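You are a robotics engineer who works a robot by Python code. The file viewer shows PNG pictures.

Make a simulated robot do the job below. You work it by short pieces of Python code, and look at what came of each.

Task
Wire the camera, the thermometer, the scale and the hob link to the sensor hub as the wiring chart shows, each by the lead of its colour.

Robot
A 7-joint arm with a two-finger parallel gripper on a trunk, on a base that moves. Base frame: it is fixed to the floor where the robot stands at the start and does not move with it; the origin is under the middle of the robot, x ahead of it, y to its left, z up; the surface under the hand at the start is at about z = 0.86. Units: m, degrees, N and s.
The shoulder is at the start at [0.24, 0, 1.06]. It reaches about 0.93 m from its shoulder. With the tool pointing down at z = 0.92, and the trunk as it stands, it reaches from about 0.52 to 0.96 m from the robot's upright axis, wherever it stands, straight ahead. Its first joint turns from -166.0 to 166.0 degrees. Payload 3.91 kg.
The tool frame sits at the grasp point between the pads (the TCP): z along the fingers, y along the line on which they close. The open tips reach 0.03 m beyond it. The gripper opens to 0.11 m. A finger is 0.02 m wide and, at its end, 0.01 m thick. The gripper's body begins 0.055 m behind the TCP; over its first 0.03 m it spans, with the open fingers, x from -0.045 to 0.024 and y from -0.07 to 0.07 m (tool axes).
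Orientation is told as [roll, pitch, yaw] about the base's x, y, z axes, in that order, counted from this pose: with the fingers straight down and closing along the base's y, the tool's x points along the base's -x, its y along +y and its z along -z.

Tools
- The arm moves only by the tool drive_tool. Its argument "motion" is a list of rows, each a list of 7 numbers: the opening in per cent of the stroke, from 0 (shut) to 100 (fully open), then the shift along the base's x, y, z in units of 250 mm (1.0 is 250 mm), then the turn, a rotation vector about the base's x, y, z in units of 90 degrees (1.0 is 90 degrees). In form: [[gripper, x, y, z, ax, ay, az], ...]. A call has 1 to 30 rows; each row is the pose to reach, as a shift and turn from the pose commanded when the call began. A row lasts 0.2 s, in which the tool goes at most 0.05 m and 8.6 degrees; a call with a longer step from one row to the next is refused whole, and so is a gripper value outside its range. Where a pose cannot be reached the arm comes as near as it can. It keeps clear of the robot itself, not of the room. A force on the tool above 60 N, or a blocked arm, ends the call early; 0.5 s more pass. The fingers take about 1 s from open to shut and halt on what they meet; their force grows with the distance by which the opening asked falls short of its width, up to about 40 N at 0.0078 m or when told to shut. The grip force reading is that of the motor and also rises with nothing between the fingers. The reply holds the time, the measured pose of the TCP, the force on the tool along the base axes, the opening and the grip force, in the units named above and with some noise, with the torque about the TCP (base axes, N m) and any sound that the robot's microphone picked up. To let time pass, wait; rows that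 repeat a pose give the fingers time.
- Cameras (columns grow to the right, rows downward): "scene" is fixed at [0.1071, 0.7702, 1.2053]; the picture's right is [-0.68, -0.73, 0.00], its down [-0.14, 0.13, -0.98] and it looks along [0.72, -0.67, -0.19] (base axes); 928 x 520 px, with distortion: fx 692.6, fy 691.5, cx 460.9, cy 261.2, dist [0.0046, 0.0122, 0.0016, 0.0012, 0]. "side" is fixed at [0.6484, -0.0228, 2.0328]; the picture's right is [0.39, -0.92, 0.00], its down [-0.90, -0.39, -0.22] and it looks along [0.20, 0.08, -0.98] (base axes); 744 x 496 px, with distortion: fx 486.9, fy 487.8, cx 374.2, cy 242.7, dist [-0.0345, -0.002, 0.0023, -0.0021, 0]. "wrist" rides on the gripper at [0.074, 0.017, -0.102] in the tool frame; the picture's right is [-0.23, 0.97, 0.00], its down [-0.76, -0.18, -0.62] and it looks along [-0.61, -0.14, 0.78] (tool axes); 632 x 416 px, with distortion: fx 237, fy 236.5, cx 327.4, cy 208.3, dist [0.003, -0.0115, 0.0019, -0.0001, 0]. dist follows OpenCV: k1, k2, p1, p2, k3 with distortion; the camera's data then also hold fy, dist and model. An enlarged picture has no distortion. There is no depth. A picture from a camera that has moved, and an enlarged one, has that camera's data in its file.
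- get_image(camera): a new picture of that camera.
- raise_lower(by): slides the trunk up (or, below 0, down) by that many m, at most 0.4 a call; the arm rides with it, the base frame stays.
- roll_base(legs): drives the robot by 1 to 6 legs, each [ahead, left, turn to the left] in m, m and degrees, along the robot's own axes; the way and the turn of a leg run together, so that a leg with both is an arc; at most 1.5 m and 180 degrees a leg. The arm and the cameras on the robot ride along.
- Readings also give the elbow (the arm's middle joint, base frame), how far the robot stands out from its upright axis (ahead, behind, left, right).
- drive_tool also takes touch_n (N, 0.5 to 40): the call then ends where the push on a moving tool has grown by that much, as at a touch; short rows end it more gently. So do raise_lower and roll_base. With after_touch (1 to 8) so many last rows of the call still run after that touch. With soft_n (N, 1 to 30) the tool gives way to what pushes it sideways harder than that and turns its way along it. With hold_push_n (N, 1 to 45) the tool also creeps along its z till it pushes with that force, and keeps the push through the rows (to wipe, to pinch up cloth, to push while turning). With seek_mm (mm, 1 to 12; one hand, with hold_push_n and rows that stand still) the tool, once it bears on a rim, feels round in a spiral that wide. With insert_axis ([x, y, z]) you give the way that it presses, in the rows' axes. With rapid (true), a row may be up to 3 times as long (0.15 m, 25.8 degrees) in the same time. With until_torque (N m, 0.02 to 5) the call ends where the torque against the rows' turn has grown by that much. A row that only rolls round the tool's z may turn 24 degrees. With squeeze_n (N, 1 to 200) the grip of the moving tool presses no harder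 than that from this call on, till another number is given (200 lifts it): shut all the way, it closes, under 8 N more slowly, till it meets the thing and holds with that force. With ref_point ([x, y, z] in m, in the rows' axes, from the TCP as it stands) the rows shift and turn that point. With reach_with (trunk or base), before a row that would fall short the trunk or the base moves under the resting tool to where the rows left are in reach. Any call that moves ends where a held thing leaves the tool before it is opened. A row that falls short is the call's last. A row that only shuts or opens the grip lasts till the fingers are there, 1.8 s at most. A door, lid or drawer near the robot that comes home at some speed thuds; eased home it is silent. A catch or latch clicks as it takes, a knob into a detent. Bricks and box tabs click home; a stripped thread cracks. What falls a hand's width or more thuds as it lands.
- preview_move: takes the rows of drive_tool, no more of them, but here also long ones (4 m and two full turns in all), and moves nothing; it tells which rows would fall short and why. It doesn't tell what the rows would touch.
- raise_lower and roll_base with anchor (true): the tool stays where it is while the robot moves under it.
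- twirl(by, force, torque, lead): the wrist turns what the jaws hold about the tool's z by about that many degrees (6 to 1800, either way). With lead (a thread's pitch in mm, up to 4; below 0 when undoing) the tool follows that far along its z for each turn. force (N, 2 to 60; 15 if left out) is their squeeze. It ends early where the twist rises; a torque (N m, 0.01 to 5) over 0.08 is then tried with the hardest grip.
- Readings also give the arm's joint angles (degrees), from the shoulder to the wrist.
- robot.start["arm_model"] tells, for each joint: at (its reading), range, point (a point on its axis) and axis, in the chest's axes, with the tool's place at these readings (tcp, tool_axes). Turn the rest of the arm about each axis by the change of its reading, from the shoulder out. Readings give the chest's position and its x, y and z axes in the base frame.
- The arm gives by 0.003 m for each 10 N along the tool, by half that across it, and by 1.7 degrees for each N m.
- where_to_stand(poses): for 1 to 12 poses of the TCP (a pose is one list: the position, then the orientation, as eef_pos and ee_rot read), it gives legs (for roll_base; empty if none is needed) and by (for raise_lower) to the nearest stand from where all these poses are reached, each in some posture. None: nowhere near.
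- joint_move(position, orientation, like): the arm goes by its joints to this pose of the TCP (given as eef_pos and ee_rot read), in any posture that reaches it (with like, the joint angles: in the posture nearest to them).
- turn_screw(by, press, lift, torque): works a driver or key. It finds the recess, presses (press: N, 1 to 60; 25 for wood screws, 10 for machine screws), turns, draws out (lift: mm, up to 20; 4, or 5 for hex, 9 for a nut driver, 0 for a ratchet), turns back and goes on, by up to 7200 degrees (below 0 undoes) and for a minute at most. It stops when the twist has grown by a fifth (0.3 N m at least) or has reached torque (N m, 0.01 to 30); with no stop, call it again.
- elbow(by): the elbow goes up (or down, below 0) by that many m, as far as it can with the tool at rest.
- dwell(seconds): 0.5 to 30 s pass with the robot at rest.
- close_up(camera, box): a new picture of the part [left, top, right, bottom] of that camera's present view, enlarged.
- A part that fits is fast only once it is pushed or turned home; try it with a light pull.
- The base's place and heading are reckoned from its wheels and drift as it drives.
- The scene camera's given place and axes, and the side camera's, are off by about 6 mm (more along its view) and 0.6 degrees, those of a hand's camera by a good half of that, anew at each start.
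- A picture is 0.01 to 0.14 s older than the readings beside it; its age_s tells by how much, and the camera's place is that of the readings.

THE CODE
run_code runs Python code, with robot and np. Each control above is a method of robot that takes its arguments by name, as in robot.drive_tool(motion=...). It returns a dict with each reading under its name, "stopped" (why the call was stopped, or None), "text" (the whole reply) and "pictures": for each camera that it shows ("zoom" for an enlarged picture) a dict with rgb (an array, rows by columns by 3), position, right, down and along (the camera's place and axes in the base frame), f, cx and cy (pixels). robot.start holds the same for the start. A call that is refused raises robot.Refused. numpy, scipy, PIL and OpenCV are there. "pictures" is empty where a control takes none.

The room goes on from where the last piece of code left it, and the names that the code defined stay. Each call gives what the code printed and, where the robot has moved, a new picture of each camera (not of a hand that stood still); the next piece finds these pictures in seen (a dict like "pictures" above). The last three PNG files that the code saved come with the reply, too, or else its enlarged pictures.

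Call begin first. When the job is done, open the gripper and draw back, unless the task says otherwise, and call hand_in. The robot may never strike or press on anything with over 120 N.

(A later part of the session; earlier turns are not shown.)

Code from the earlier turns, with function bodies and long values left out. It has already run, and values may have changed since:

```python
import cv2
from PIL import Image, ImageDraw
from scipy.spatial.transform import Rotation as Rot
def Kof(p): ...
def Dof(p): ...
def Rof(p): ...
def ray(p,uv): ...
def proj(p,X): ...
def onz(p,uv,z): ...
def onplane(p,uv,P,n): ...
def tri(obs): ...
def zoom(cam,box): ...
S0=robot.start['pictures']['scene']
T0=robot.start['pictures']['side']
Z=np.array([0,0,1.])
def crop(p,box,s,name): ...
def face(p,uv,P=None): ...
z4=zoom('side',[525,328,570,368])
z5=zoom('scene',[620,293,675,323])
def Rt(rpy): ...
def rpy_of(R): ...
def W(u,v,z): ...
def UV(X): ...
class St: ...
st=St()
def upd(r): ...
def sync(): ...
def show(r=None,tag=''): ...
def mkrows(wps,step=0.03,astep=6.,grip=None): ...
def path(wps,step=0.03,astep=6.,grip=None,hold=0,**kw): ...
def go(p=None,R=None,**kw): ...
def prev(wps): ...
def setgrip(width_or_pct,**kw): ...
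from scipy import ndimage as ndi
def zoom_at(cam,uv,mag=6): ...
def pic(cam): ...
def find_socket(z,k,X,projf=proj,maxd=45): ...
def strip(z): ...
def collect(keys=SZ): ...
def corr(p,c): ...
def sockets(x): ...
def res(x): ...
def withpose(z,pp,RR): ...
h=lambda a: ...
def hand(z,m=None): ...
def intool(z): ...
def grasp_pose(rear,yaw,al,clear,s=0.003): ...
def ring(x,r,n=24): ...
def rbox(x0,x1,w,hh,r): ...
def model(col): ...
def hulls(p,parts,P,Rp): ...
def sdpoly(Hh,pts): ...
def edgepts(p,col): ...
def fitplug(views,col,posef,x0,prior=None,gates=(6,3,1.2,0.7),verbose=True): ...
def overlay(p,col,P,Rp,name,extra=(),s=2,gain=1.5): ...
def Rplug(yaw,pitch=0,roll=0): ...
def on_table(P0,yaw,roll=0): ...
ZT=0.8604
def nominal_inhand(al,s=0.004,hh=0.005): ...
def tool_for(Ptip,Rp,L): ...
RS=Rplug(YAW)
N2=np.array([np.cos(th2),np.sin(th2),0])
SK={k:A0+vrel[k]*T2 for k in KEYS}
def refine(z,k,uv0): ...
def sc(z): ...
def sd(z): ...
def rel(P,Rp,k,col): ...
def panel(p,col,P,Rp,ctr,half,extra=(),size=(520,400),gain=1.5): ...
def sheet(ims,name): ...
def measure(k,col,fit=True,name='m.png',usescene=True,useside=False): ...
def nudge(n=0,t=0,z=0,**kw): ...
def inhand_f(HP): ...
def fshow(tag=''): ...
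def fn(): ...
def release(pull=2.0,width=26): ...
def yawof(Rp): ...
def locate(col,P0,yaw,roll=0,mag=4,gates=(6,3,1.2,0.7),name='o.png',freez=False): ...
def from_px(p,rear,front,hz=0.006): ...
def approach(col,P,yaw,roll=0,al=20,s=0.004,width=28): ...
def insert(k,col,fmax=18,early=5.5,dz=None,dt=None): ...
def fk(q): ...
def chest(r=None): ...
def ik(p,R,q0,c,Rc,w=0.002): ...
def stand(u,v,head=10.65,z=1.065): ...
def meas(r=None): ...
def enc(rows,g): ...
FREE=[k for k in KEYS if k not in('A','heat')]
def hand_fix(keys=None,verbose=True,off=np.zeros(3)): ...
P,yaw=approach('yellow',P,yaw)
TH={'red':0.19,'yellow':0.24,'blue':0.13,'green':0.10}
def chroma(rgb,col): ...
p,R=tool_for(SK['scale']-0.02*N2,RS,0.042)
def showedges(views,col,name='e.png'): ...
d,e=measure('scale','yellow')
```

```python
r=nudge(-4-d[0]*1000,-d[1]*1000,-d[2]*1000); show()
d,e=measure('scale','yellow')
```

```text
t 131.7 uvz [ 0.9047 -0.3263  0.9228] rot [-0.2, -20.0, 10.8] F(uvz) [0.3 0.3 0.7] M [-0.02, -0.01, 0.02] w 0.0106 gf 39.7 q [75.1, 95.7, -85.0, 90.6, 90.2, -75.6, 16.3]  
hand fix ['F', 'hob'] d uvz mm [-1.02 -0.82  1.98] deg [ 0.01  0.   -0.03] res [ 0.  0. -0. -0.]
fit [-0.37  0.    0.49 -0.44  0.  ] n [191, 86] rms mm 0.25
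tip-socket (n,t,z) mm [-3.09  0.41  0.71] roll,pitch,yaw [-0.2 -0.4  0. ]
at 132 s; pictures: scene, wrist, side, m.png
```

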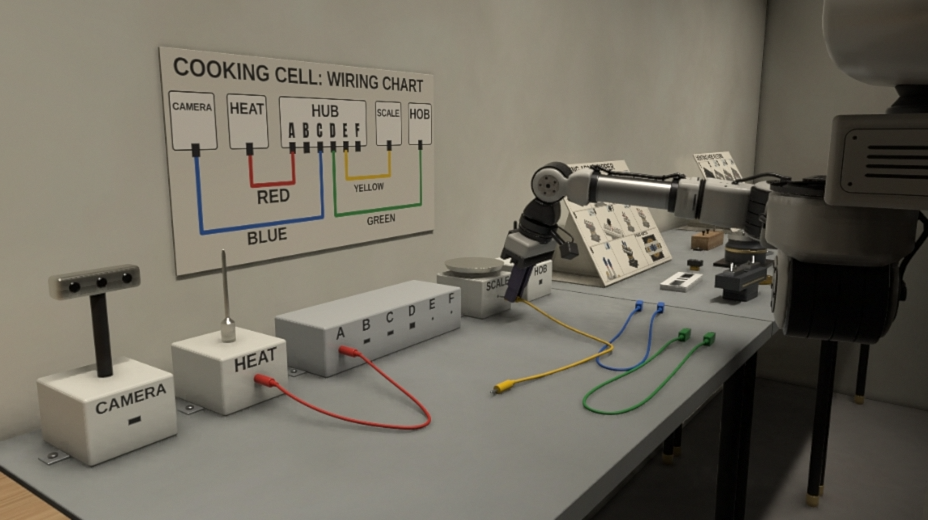

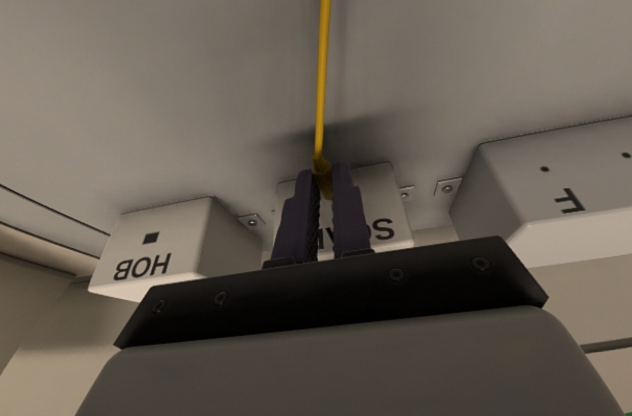

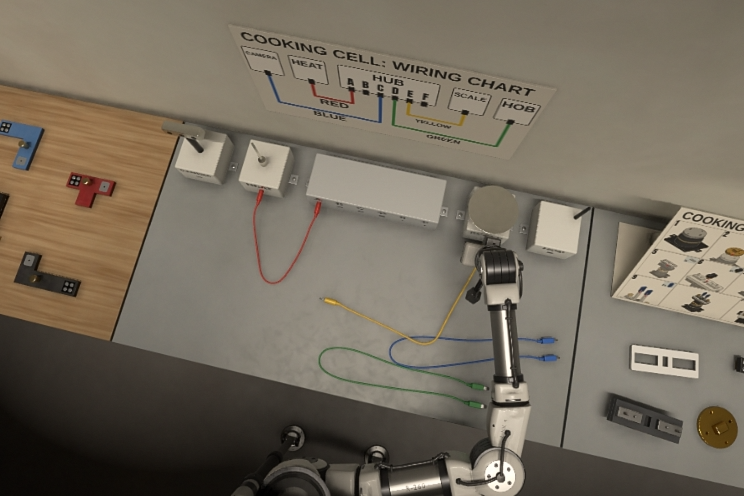

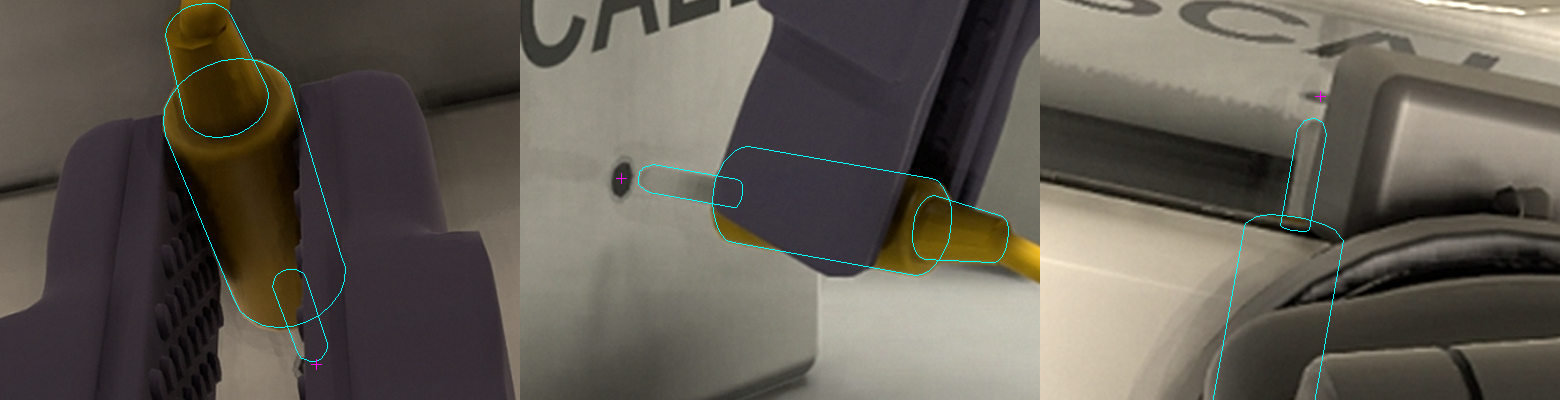

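```python
ok=insert('scale','yellow',dz=-0.5,dt=-0.3)
```

```text
cmd 0.0 est -0.0 uvz [ 905.6 -327.7  922.5] F(n,t,z) [-0.1 -0.5 -0.5] M [0.01, 0.01, 0.01] w 0.0106  {}
cmd 1.5 est 1.5 uvz [ 907.5 -326.5  923.4] F(n,t,z) [ 0.1  0.3 -0.7] M [-0.03, 0.01, -0.01] w 0.0106  {}
cmd 3.0 est 2.7 uvz [ 910.4 -325.7  921.7] F(n,t,z) [-0.8  0.3  1.2] M [0.01, -0.04, 0.01] w 0.0106  {}
cmd 4.5 est 3.8 uvz [ 910.9 -326.7  923.7] F(n,t,z) [-2.2  0.9  0.3] M [0.02, 0.05, 0.03] w 0.0106  {}
cmd 6.0 est 4.9 uvz [ 910.7 -326.   922.8] F(n,t,z) [-3.3  1.2 -1.5] M [0.01, 0.16, 0.03] w 0.0106  {}
cmd 7.5 est 6.6 uvz [ 913.2 -326.4  923.3] F(n,t,z) [-2.7  1.  -0.4] M [0.01, 0.11, 0.03] w 0.0106  {}
cmd 9.0 est 7.9 uvz [ 914.6 -326.5  922.4] F(n,t,z) [-3.4  0.3  1. ] M [0.01, 0.03, 0.07] w 0.0106  {}
cmd 10.5 est 8.9 uvz [ 914.8 -326.6  923. ] F(n,t,z) [-5.  -0.   1.8] M [-0.03, 0.07, 0.0] w 0.0106  {}
cmd 12.0 est 9.2 uvz [ 916.1 -326.   921.6] F(n,t,z) [-8.6  0.2  1.4] M [-0.01, 0.15, -0.02] w 0.0106  {}
cmd 13.5 est 9.9 uvz [ 917.  -326.7  921.9] F(n,t,z) [-10.8   2.8  -0.4] M [0.01, 0.28, 0.11] w 0.0106  {}
cmd 15.0 est 12.1 uvz [ 919.3 -326.8  922.4] F(n,t,z) [-8.9  1.6  1. ] M [0.01, 0.24, 0.02] w 0.0106  {}
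cmd 16.5 est 13.5 uvz [ 920.7 -326.7  922.7] F(n,t,z) [-9.   1.1  1.7] M [0.03, 0.19, -0.01] w 0.0106  {'heard': 'snap'}
    ['heard: snap']
cmd 18.0 est 15.0 uvz [ 921.2 -327.7  923.1] F(n,t,z) [-9.   0.9 -0.1] M [-0.04, 0.27, -0.01] w 0.0106  {}
cmd 19.5 est 14.6 uvz [ 921.3 -327.7  923.3] F(n,t,z) [-14.9   1.3   0. ] M [-0.02, 0.38, -0.01] w 0.0106  {}
snap True
hand fix ['F', 'hob'] d uvz mm [ 0.19 -0.2   1.39] deg [-0.01 -0.    0.  ] res [-0. -0.  0.  0.]
fit [-0.68 -0.    0.9  -1.12  0.  ] n [244, 84] rms mm 0.19
tip-socket (n,t,z) mm [14.69 -0.16  0.15] roll,pitch,yaw [ 0.1 -0.1  0.1]
at 145 s; pictures: scene, wrist, side, m.png
```

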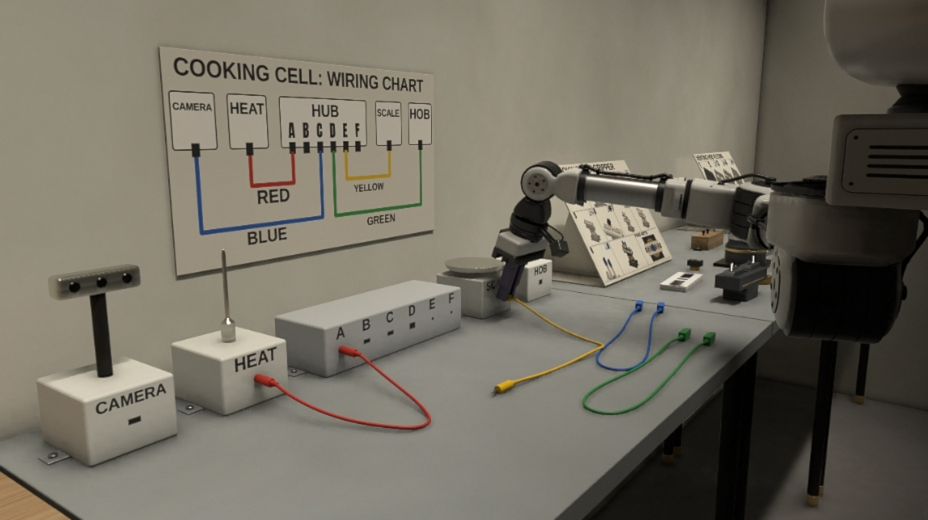

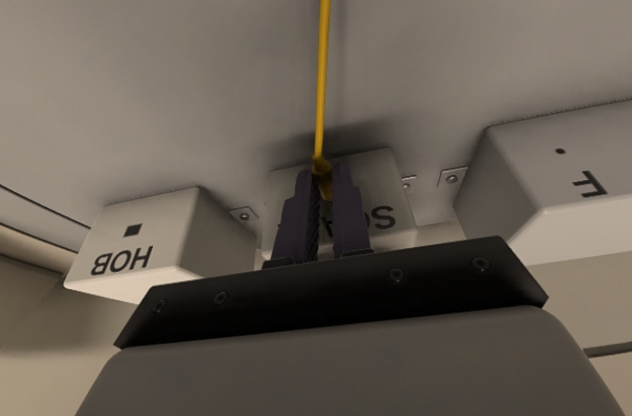

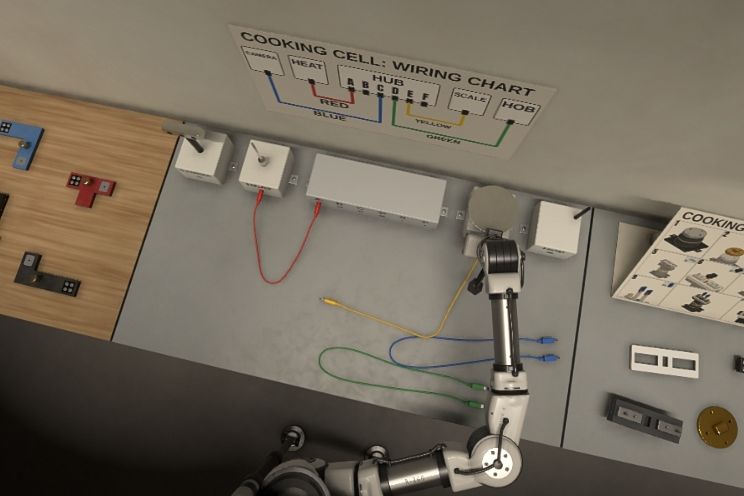

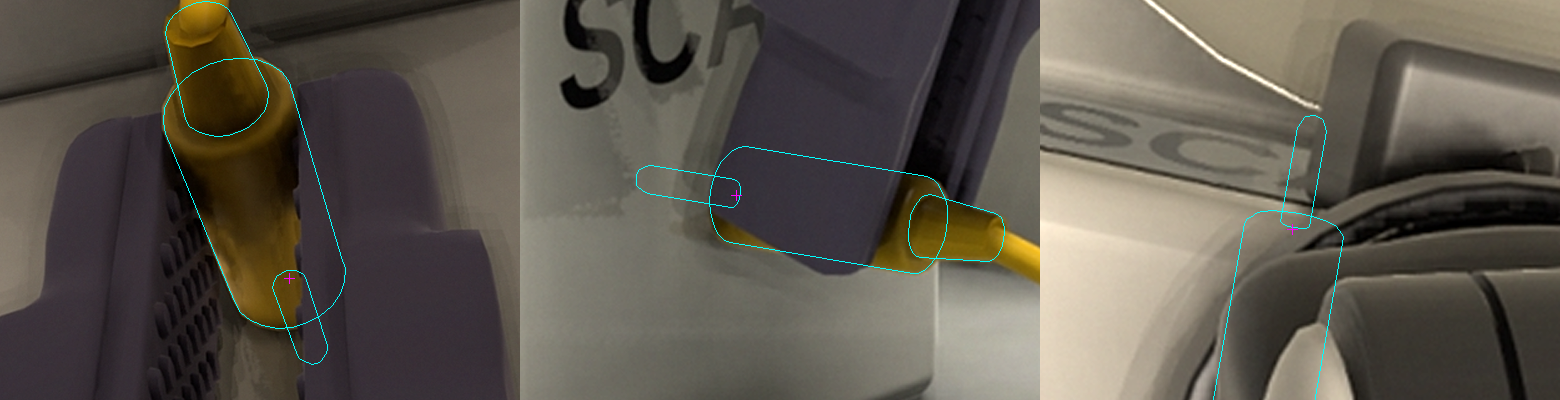

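```python
release()
r=go(st.p+0.04*Z-0.018*N2,step=0.008); FREE.remove('scale')
P,yaw=from_px(sd(seen['side']),(336,303),(324,299.5))
p,R=grasp_pose(P,yaw,20,0.05,0.004)
r=path([(W(0.85,-0.3,0.98),st.R),(p,R)],grip=28,step=0.025,hold=2); show()
TH['yellow']=0.2
P,yaw=locate('yellow',P,yaw); print(UV(P),yaw)
P,yaw=approach('yellow',P,yaw); print(st.last['elbow'])
```

```text
ease uvz [ 921.1 -327.7  923.1] F(n,t,z) [-8.  -0.2 -0.3] M [-0.04, 0.23, 0.0] w 0.0106  {}
ease uvz [ 921.  -327.7  922.9] F(n,t,z) [-1.   0.9 -0.2] M [-0.02, 0.0, 0.0] w 0.0106  {}
ease uvz [ 921.  -327.7  922.9] F(n,t,z) [-0.5  0.5  0.1] M [0.0, 0.0, -0.02] w 0.0106  {}
ease uvz [ 921.  -327.7  922.9] F(n,t,z) [-0.1  0.6 -0. ] M [-0.01, 0.03, -0.01] w 0.0105  {}
ease uvz [ 920.9 -327.6  922.8] F(n,t,z) [ 4.  -0.1  0. ] M [0.0, -0.08, -0.03] w 0.0105  {}
rest uvz [ 920.9 -327.6  922.8] F(n,t,z) [ 4.4 -0.2 -0.4] M [0.02, -0.1, -0.04] w 0.0105  {}
open uvz [ 920.9 -327.6  922.8] F(n,t,z) [-0.3  0.   0.1] M [0.02, 0.03, 0.0] w 0.0286  {}
 t 157.7 uvz [ 0.7192 -0.0133  0.9418] rot [-0.1, -20.0, 97.4] F(uvz) [ 0.7 -0.3  0.1] M [0.0, 0.01, -0.01] w 0.0301 gf 0.1 q [68.3, 89.7, -75.0, 129.3, 107.6, -83.6, -24.5]  
fit [ 0.15  0.63 -0.3 ] n [373] rms mm 0.31
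[ 0.7247 -0.0165  0.8664] 96.87644609426604
 t 158.6 uvz [ 0.7189 -0.0127  0.9136] rot [0.0, -20.0, 96.8] F(uvz) [-0.2 -0.6  0.1] M [-0.02, -0.01, 0.01] w 0.0301 gf 0.1 q [68.8, 87.4, -78.6, 130.4, 103.6, -82.0, -24.2]  
fit [-0.45 -0.96 -0.04] n [376] rms mm 0.29
!! stopped: stopped in row 8: the force on the tool changed by as much as was asked; the commanded pose now lies on the row's line, as far along as the tool got
touch uvz [721.4 -13.6 892. ] F(n,t,z) [-0.6 -0.6  0.5] M [-0.01, 0.0, 0.0] w 0.0304 STOP {}
corner z 0.8603890199431661
 uvz [721.7 -13.6 892.7] F(n,t,z) [0.2 0.6 0.5] M [0.01, 0.0, 0.0] w 0.0304  {}
fit [ 0.7  -0.81 -0.1 ] n [460] rms mm 0.29
corner-rear mm [ 4.4 -0.4 -5.3] yaw diff -0.1
[0.577, -0.2763, 1.0309]
at 162 s; pictures: scene, wrist, side, o.png
```

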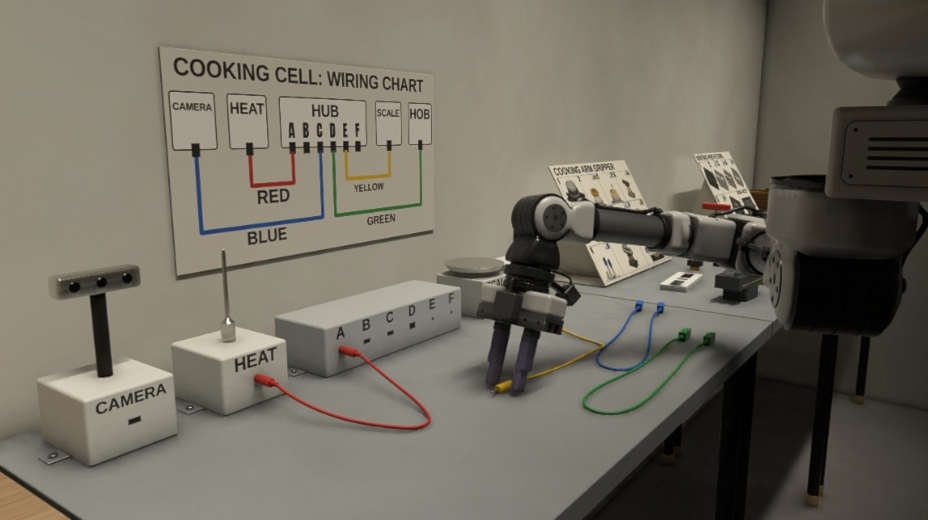

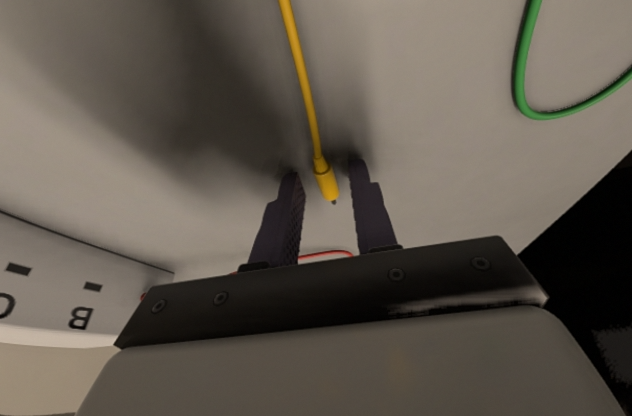

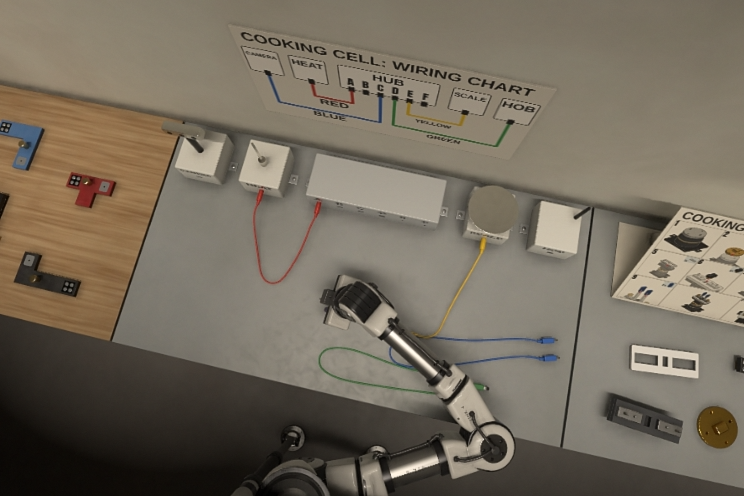

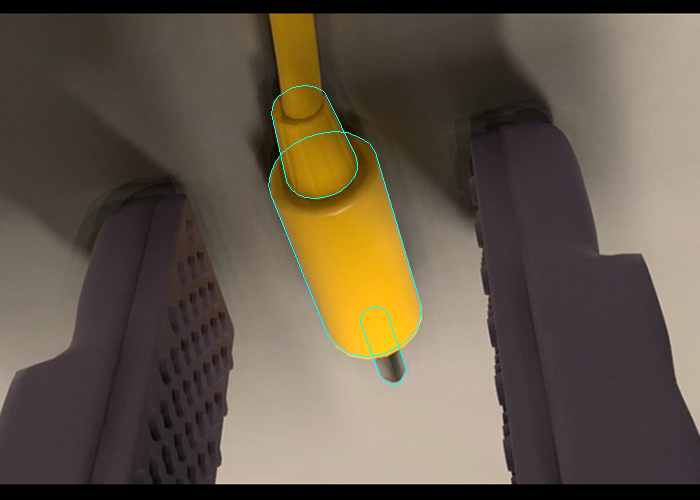

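```python
TH['yellow']=0.145
r=setgrip(0); upd(robot.dwell(seconds=0.5)); show()
st.Ph,st.Rh=nominal_inhand(20,0.004,0.0045)
r=go(st.p+0.04*Z,step=0.01)
p,R=tool_for(SK['E']-0.018*N2,RS,0.042)
r=path([(W(0.80,-0.05,0.935),Rt([0,-20,60])),(W(0.86,-0.12,0.93),R),(p,R)],step=0.018,hold=2); show()
d,e=measure('E','yellow')
r=nudge(-4-d[0]*1000,-d[1]*1000,-d[2]*1000); show()
d,e=measure('E','yellow')
```

```text
t 163.7 uvz [ 0.7217 -0.0136  0.8926] rot [0.0, -20.0, 96.8] F(uvz) [-0.6 -0.2  0.3] M [-0.02, 0.01, 0.02] w 0.0105 gf 39.9 q [69.0, 86.2, -81.9, 130.5, 100.6, -80.4, -24.9]  
 t 169.4 uvz [ 0.8911 -0.1297  0.9222] rot [0.0, -19.9, 10.9] F(uvz) [ 0.5  0.1 -0.5] M [-0.05, 0.0, -0.02] w 0.0105 gf 40.0 q [64.1, 97.4, -85.5, 108.7, 84.3, -77.7, 46.1]  
hand fix ['B', 'C', 'D'] d uvz mm [-1.38 -1.24  1.63] deg [ 0.16  0.03 -0.09] res [-0.   0.2  0.2  0.1 -0.2 -0.2]
fit [-0.62 -0.    0.21  0.67  0.  ] n [212, 65] rms mm 0.26
tip-socket (n,t,z) mm [-16.82  -1.04  -0.76] roll,pitch,yaw [0.2 0.8 0.1]
 t 170.7 uvz [ 0.9023 -0.1287  0.9239] rot [0.0, -19.9, 10.9] F(uvz) [-0.3 -0.1  0.1] M [0.03, 0.01, -0.01] w 0.0105 gf 40.9 q [62.3, 97.2, -85.5, 106.1, 84.3, -77.9, 45.2]  
hand fix ['B', 'C', 'D', 'F'] d uvz mm [ 0.14 -0.42  1.34] deg [ 0.19  0.03 -0.04] res [ 0.1  0.2 -0.   0.1 -0.1 -0.3  0.1  0. ]
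fit [-0.52 -0.    0.04  0.69  0.  ] n [205, 64] rms mm 0.25
tip-socket (n,t,z) mm [-4.25  0.86  0.75] roll,pitch,yaw [0.2 0.8 0.2]
at 171 s; pictures: scene, wrist, side, m.png
```

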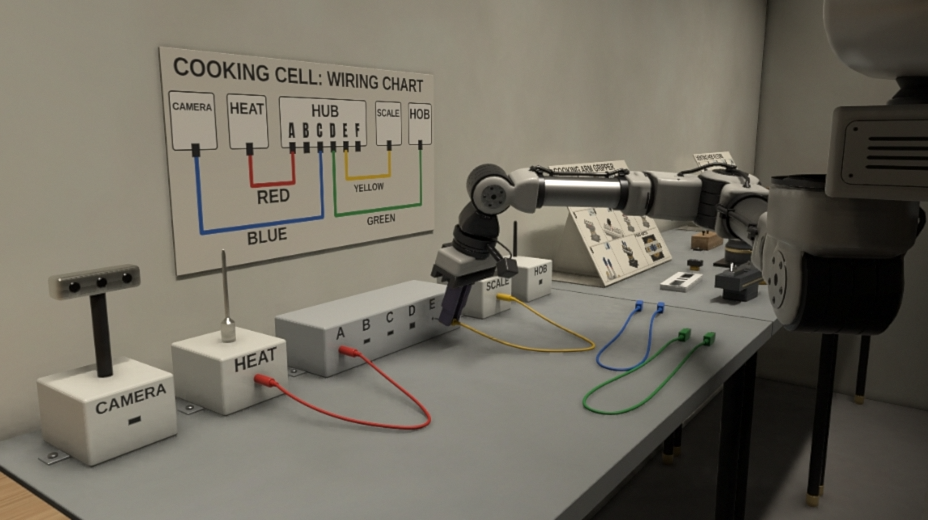

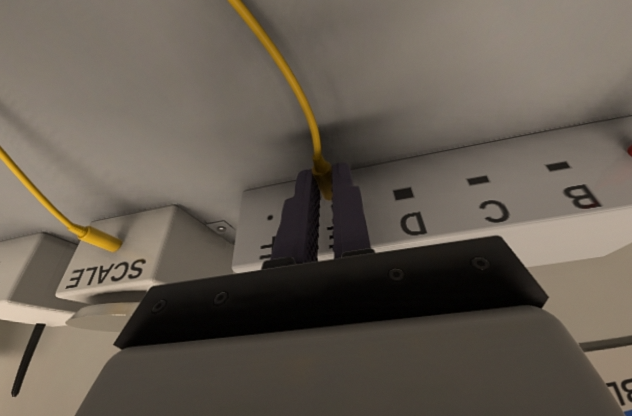

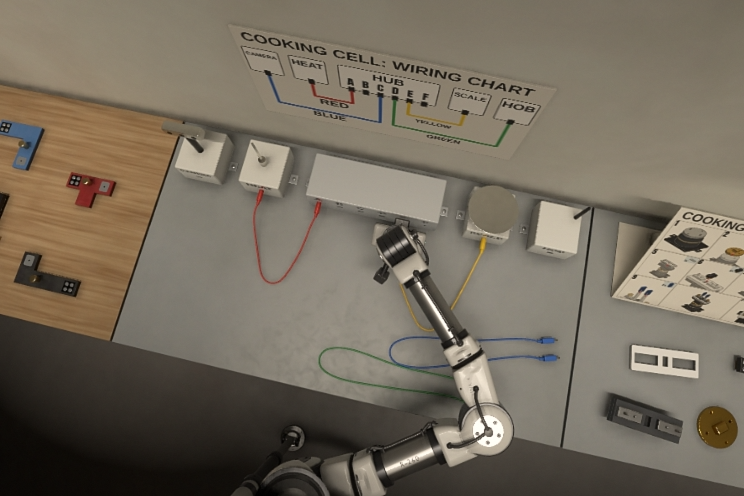

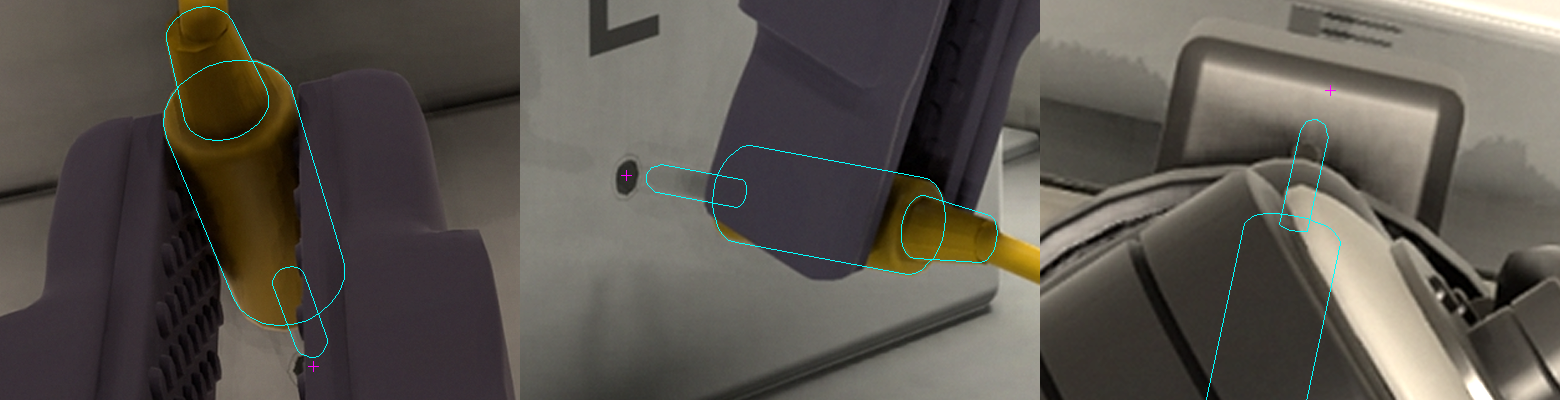

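```python
ok=insert('E','yellow',dz=-0.6,dt=-0.7)
```

```text
cmd 0.0 est -0.0 uvz [ 906.4 -128.9  922.6] F(n,t,z) [-0.1  0.5  0.4] M [-0.02, -0.01, 0.01] w 0.0105  {}
cmd 1.5 est 1.5 uvz [ 908.2 -129.3  922.9] F(n,t,z) [-0.  -0.3 -0.5] M [-0.01, -0.01, -0.01] w 0.0105  {}
cmd 3.0 est 2.6 uvz [ 910.2 -130.2  924.3] F(n,t,z) [-1.2 -0.9 -2.1] M [-0.01, 0.11, -0.03] w 0.0105  {}
cmd 4.5 est 3.7 uvz [ 910.3 -129.   922.1] F(n,t,z) [-2.5 -3.  -2.2] M [-0.1, 0.12, -0.1] w 0.0105  {}
cmd 6.0 est 4.9 uvz [ 911.1 -128.8  923.8] F(n,t,z) [-3.4 -3.5 -2.1] M [-0.11, 0.17, -0.16] w 0.0105  {}
cmd 7.5 est 6.0 uvz [ 911.6 -128.8  923.8] F(n,t,z) [-4.4 -3.6 -2.7] M [-0.15, 0.19, -0.14] w 0.0105  {}
cmd 9.0 est 8.1 uvz [ 915.4 -128.9  921.5] F(n,t,z) [-2.8 -3.4 -2.9] M [-0.09, 0.17, -0.07] w 0.0105  {}
cmd 10.5 est 9.0 uvz [ 915.6 -129.9  923.3] F(n,t,z) [-4.7 -4.2 -2.6] M [-0.13, 0.18, -0.17] w 0.0105  {}
cmd 12.0 est 9.7 uvz [ 916.4 -128.6  922.5] F(n,t,z) [-6.9 -3.3 -2.3] M [-0.1, 0.23, -0.13] w 0.0105  {}
cmd 13.5 est 10.4 uvz [ 917.2 -128.5  922.7] F(n,t,z) [-9.5 -4.  -2. ] M [-0.1, 0.26, -0.15] w 0.0105  {}
cmd 15.0 est 11.5 uvz [ 917.6 -128.   922.7] F(n,t,z) [-10.6  -3.1  -2.3] M [-0.17, 0.36, -0.13] w 0.0105  {}
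cmd 16.5 est 13.6 uvz [ 920.  -128.4  922.9] F(n,t,z) [-8.9 -3.4 -2.5] M [-0.11, 0.26, -0.07] w 0.0105  {}
cmd 18.0 est 15.0 uvz [ 920.4 -127.6  924.8] F(n,t,z) [-9.  -2.1 -3. ] M [-0.12, 0.31, -0.07] w 0.0105  {'heard': 'snap'}
    ['heard: snap']
cmd 19.5 est 14.7 uvz [ 920.9 -127.7  924.9] F(n,t,z) [-14.6  -1.5  -2.2] M [-0.13, 0.41, -0.06] w 0.0105  {}
snap True
hand fix ['B', 'C', 'D', 'F'] d uvz mm [ 1.03 -2.18 -0.52] deg [-0.04 -0.01  0.02] res [-0.   0.1  0.1  0.2 -0.1 -0.4  0.1  0.2]
fit [-0.43 -0.   -0.05 -0.26  0.  ] n [234, 60] rms mm 0.2
tip-socket (n,t,z) mm [14.64 -0.   -0.04] roll,pitch,yaw [0.2 0.8 0.1]
at 184 s; pictures: scene, wrist, side, m.png
```

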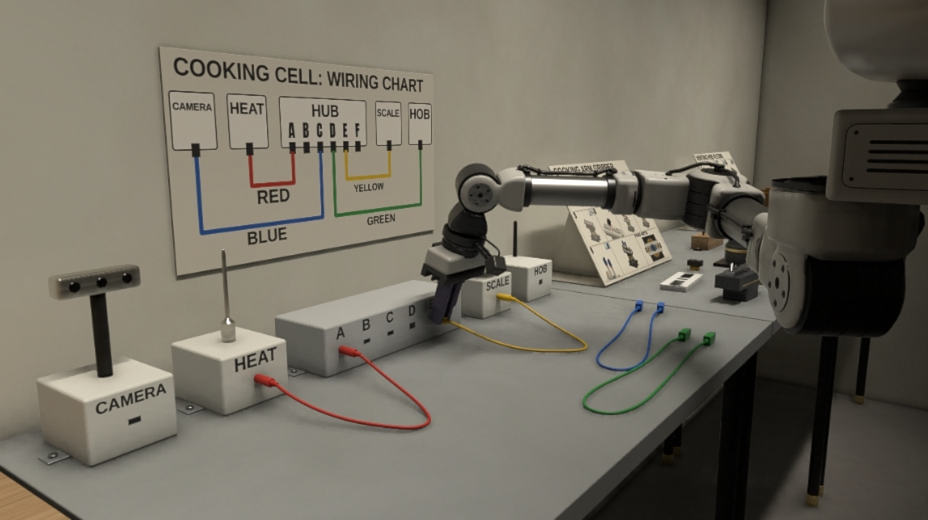

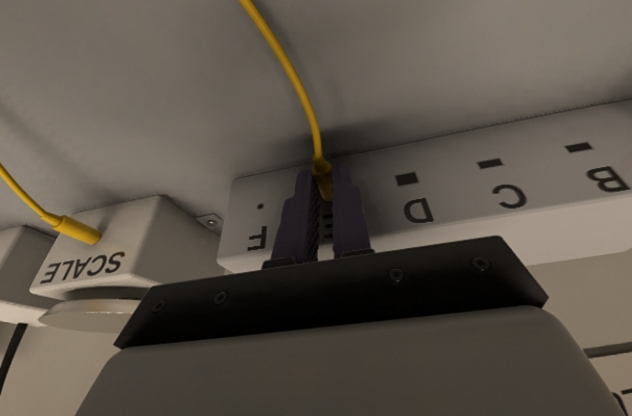

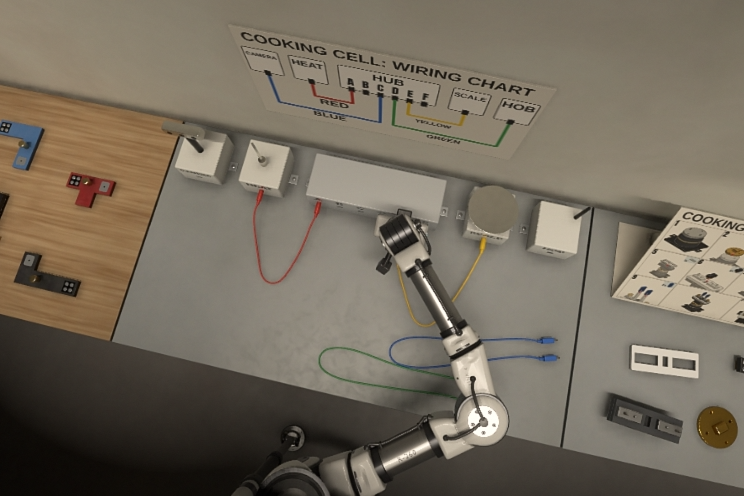

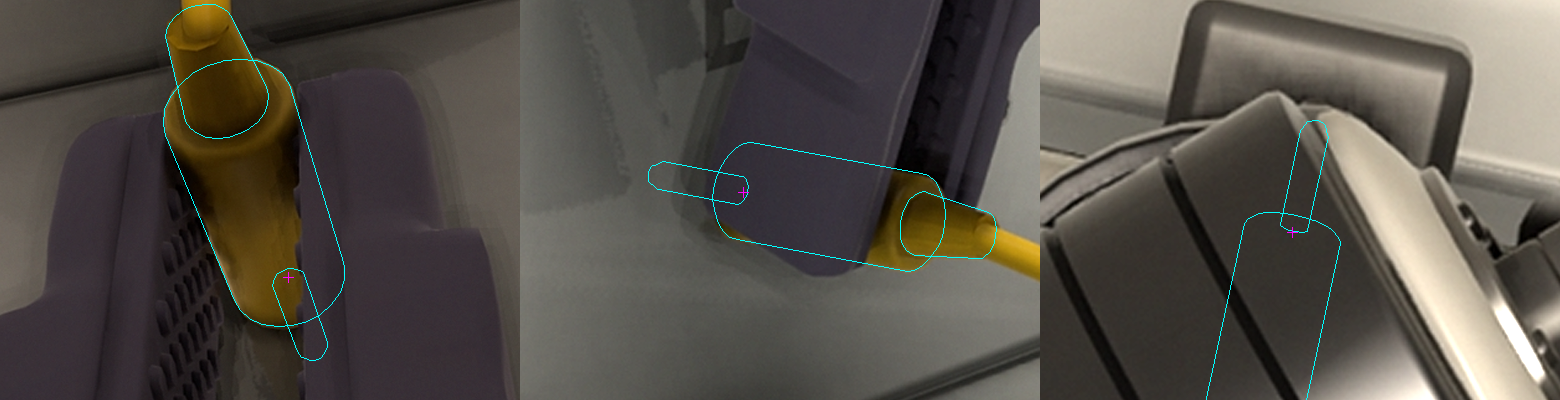

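```python
release(pull=1.2)
r=go(st.p+0.04*Z-0.018*N2,step=0.008); FREE.remove('E')
P,yaw=from_px(sd(T0),(541,341),(551,340.5),0.012)
p,R=grasp_pose(P,yaw,20,0.05,0.004)
r=path([(W(0.82,-0.2,0.99),st.R),(p,R)],grip=28,step=0.025,hold=2); show(); print(st.last['elbow'])
P,yaw=locate('blue',P,yaw,roll=90,freez=True); print(UV(P),yaw)
```

```text
ease uvz [ 920.7 -127.5  924.7] F(n,t,z) [-9.7 -2.9 -1.3] M [-0.15, 0.26, -0.07] w 0.0105  {}
ease uvz [ 920.5 -127.5  924.4] F(n,t,z) [-1.  -3.6 -1.4] M [-0.09, 0.07, -0.08] w 0.0105  {}
ease uvz [ 920.5 -127.5  924.4] F(n,t,z) [-0.9 -3.8 -1.5] M [-0.12, 0.04, -0.1] w 0.0105  {}
ease uvz [ 920.5 -127.5  924.3] F(n,t,z) [ 1.4 -2.3 -2.4] M [-0.11, 0.07, -0.04] w 0.0105  {}
rest uvz [ 920.5 -127.6  924.3] F(n,t,z) [ 1.3 -2.7 -2. ] M [-0.08, 0.03, -0.07] w 0.0105  {}
open uvz [ 920.9 -128.6  924.6] F(n,t,z) [-0.  -0.1 -0. ] M [-0.01, 0.01, 0.02] w 0.0282  {}
 t 195.3 uvz [ 0.7389 -0.5084  0.943 ] rot [0.2, -20.1, -64.6] F(uvz) [-0.3 -0.   0.8] M [0.03, 0.0, -0.01] w 0.0304 gf 0.1 q [94.5, 100.3, -86.8, 94.6, 81.3, -87.0, 75.7]  
[0.4326, -0.3364, 1.1161]
fit [  4.04 -10.95  -0.45 -13.29] n [291] rms mm 0.32
[ 0.7444 -0.519   0.8551] -64.6411620116594
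at 195 s; pictures: scene, wrist, side, o.png
```

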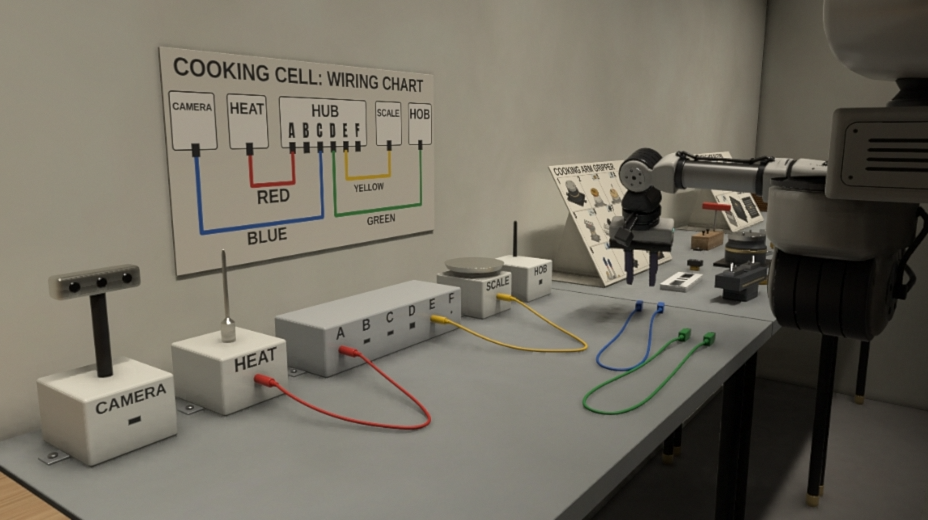

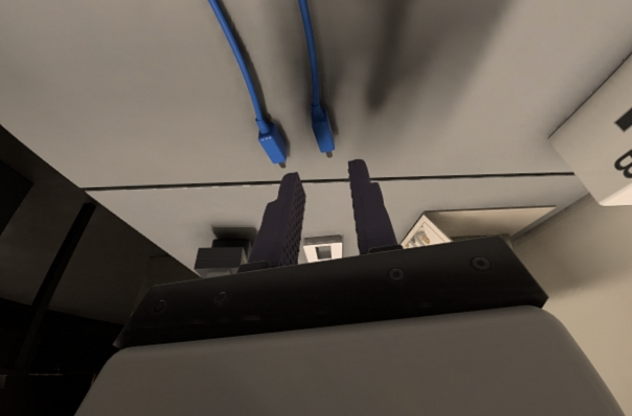

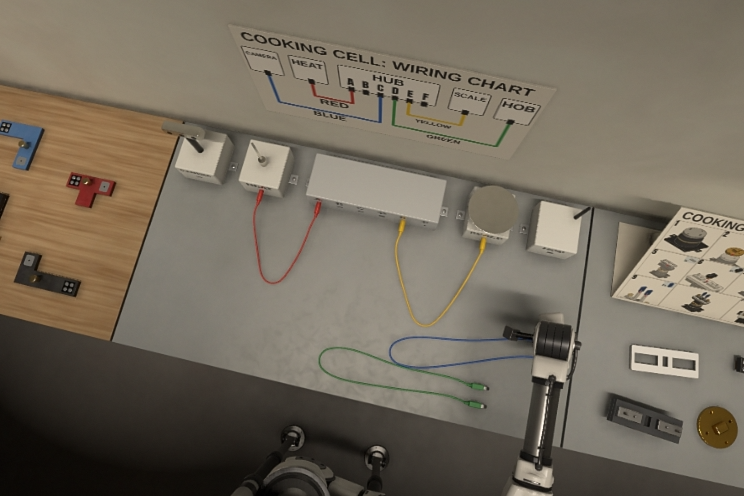

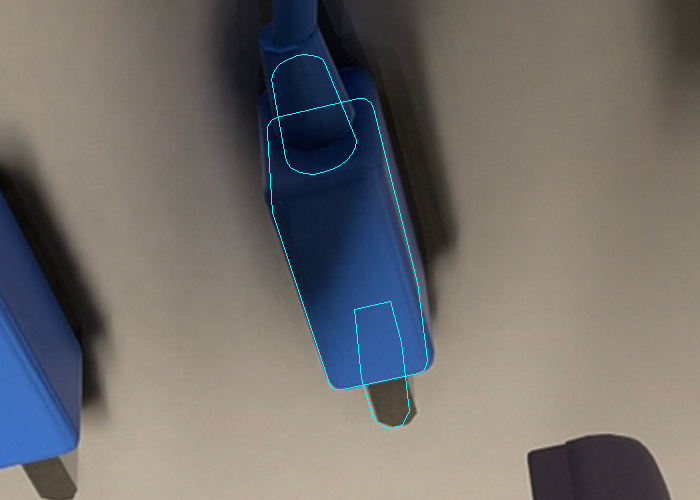

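```python
TH['blue']=0.08
P,yaw=from_px(sd(T0),(541,341),(551,340.5),0.012)
P,yaw=locate('blue',P,yaw,roll=90,gates=(8,5,3,1.2,0.7)); print(UV(P),yaw)
z=hand(zoom_at('wrist',(300,135),4)); showedges([z],'blue')
Rp=Rplug(yaw,0,90)
x,P2,Rp2=fitplug([sd(z4),sc(z5)],'blue',on_table(P,yaw,90),[0,0,0,0]); print(UV(P2))
sheet([panel(sd(z4),'blue',P2,Rp2,P2+0.014*Rp2[:,0],0.03),panel(sc(z5),'blue',P2,Rp2,P2+0.014*Rp2[:,0],0.03)],'m.png')
```

```text
fit [ 0.42  1.48 -0.53] n [297] rms mm 0.19
[ 0.7431 -0.5061  0.8684] -64.71515866624932
fit [ 0.24 -2.93  2.05  1.81] n [409, 229] rms mm 0.41
[ 0.7428 -0.509   0.8702]
at 195 s; pictures: o.png, e.png, m.png
```

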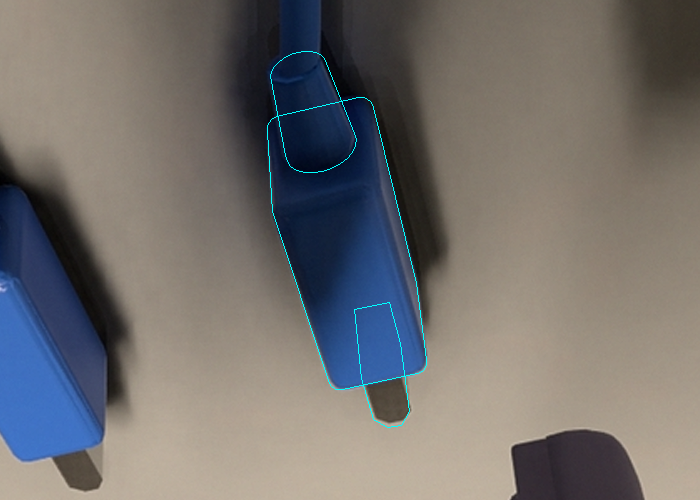

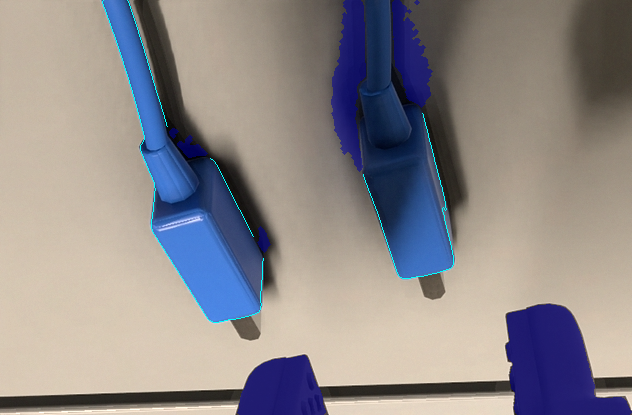

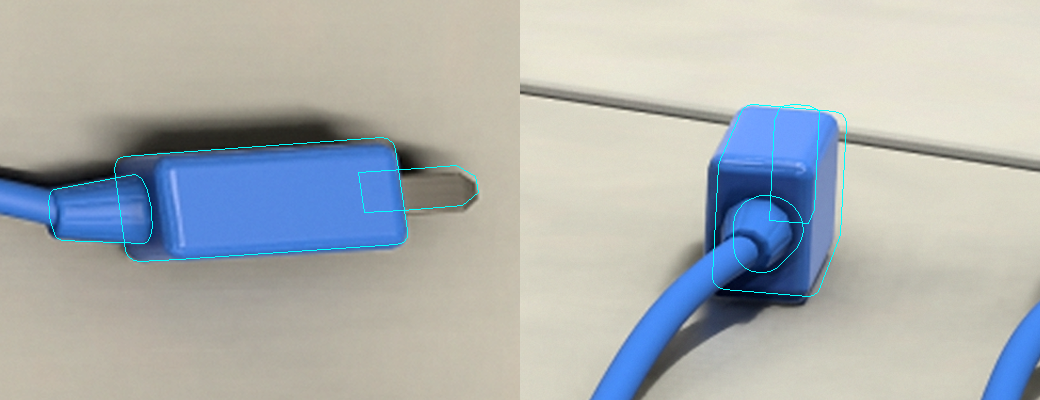

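```python
def chroma(rgb,col):
    a=cv2.GaussianBlur(np.asarray(rgb).astype('float32'),(0,0),1.0); R_,G_,B_=a[...,0],a[...,1],a[...,2]; s=a.sum(2)+20
    m={'red':(R_-G_)/s,'yellow':(G_-B_)/s*(R_>G_),'blue':(B_-R_)/s,'green':(G_-np.maximum(R_,B_))/s}[col]>TH[col]
    fing=(B_>G_-0.5)&(R_>G_+1.0)&(s<260)&~m
    return m,ndi.binary_opening(fing,iterations=2)
TH['blue']=0.11
q=intool(seen['wrist'])
for uv in [(148,287),(500,236),(113,346),(549,300)]: print(onplane(q,uv,[0.024,0,0],np.array([1.,0,0])))
Pb1,yb1=P.copy(),yaw
P,yaw=from_px(sd(T0),(543,358),(553,357.5),0.012)
P,yaw=locate('blue',P,yaw,roll=90,gates=(8,5,3,1.2,0.7)); print(UV(P),yaw)
def top_pose(P,yaw,g):
    R=Rt([0,0,yaw]); c=np.array([P[0],P[1],ZT+g])+0.014*Rplug(yaw)[:,0]; return c-R@[0,0,0.03],R
def rolled(c,yaw,ang):
    "TCP pose with the fingertips' middle at c, rolled about the plug's axis"
    R=Rot.from_rotvec(np.radians(ang)*Rplug(yaw)[:,0]).as_matrix()@Rt([0,0,yaw]); return c-R@[0,0,0.03],R
p,R=top_pose(P,yaw,0.0112); c=p+R@[0,0,0.03]
for a in (50,-50):
    pp,RR=rolled(c+0.004*Z,yaw,a); prev([(p,R),(pp,RR)]); cc,Rc=chest(); qq,e=ik(pp,RR,np.array(st.last['joint angles']),cc,Rc); print(a,np.round(qq),e,[UV(cc+Rc@j) for j in fk(qq)[2][3:]])
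```

```text
[ 0.024  -0.0537 -0.0577]
[ 0.024   0.0541 -0.0577]
[ 0.024  -0.0521 -0.0762]
[ 0.024   0.0539 -0.0762]
fit [-1.    0.83 -0.26] n [399] rms mm 0.24
[ 0.7042 -0.5169  0.8684] -64.52548512347161
every row is in reach
50 [113.  68. -70.  92. 101. -72.  46.] 8.917076817286995e-05 [array([ 0.2493, -0.3783,  0.9231]), array([ 0.332 , -0.4624,  0.9474]), array([ 0.5337, -0.5764,  1.0267]), array([ 0.5855, -0.5627,  0.9817])]
every row is in reach
-50 [  59.  104. -126.   51.   97. -115.   55.] 0.00036069619709794845 [array([ 0.559 , -0.3456,  1.1131]), array([ 0.6598, -0.4099,  1.0986]), array([ 0.8817, -0.4843,  1.0266]), array([ 0.8299, -0.498 ,  0.9816])]
at 195 s; pictures: scene, wrist, side, o.png
```

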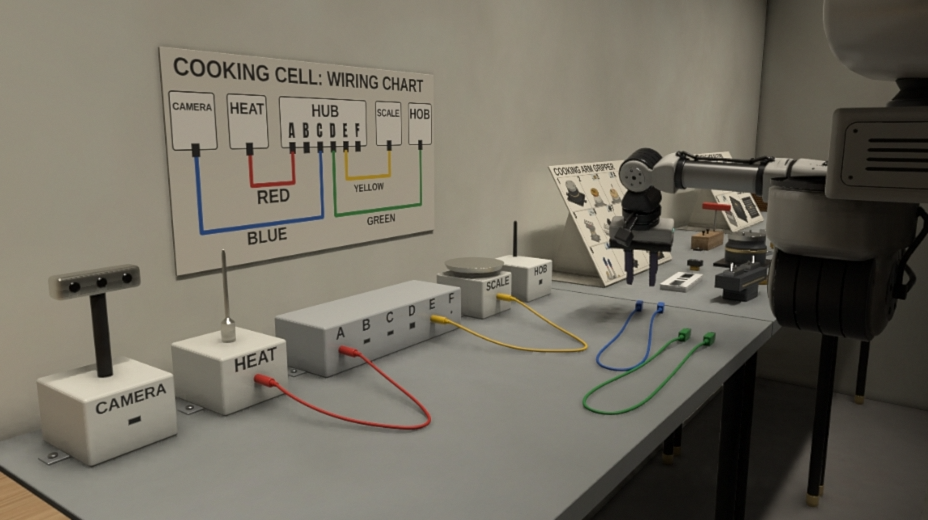

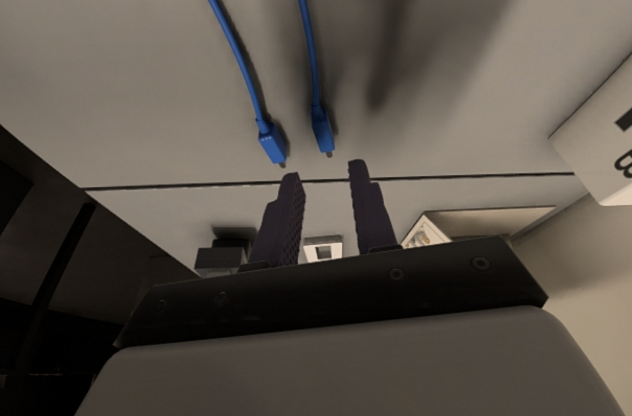

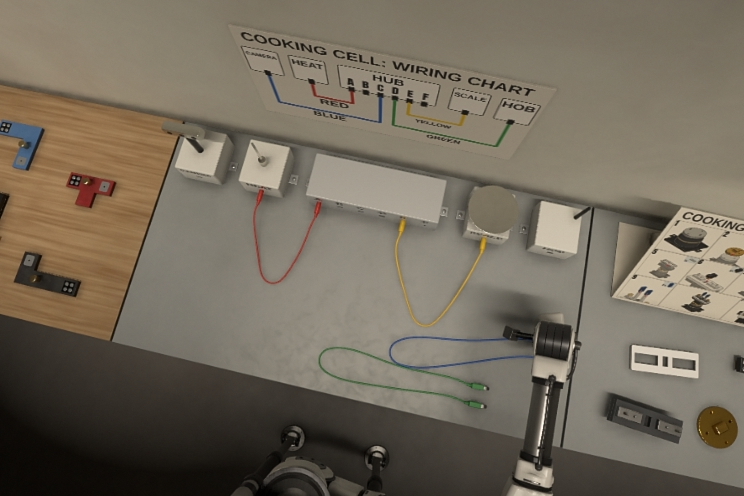

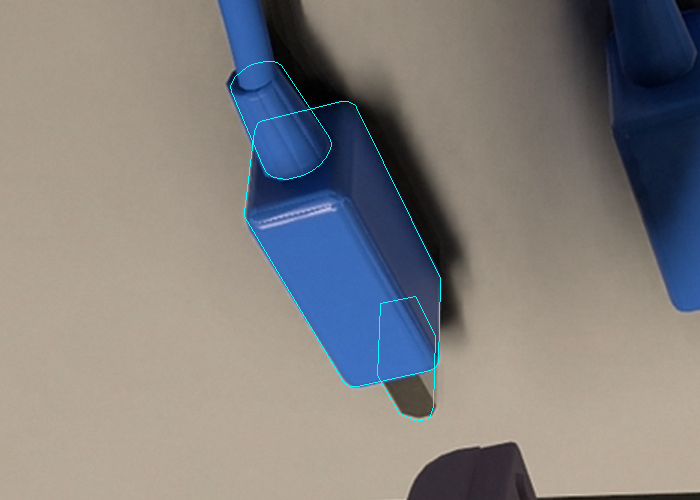

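```python
def top_approach(col,P,yaw,g=0.0112):
    p,R=top_pose(P,yaw,0.03); r=go(p,R,grip=26,step=0.02,hold=2); show()
    P,yaw=locate(col,P,yaw,roll=90,gates=(5,3,1.2,0.7))
    p,R=top_pose(P,yaw,g); pm,_=meas(); dp=p-pm; dp[2]=p[2]-st.p[2]
    r=go(st.p+dp,R,step=0.004,hold=2,touch_n=4); fshow()
    P,yaw=locate(col,P,yaw,roll=90,mag=5,gates=(5,3,1.2,0.7)); pm,Rm=meas()
    print('tips-rear mm',np.round((pm+Rm@[0,0,0.03]-P)@Rplug(yaw)*1000,1),'yaw diff',round(yaw-st.last['ee_rot'][2],1))
    z=zoom_at('scene',proj(sc(S0),P+0.01*Z),16); Image.fromarray(z['rgb']).save('s.png')
    return P,yaw
P,yaw=top_approach('blue',P,yaw)
```

```text
t 196.5 uvz [ 0.7051 -0.5276  0.9214] rot [0.3, -0.1, -64.2] F(uvz) [-0.2  0.5 -0.1] M [0.01, 0.03, -0.01] w 0.0286 gf 0.0 q [94.1, 96.4, -85.7, 80.7, 95.7, -95.1, 62.0]  
fit [0.86 0.26 0.69] n [419] rms mm 0.22
 uvz [ 704.6 -529.3  900.9] F(n,t,z) [ 0.1 -0.  -0.2] M [0.01, 0.01, 0.0] w 0.0286  {}
fit [-0.3  -0.52  0.77] n [291] rms mm 0.1
tips-rear mm [13.4 -0.4  2.5] yaw diff 0.7
at 198 s; pictures: scene, wrist, side, o.png, s.png
```

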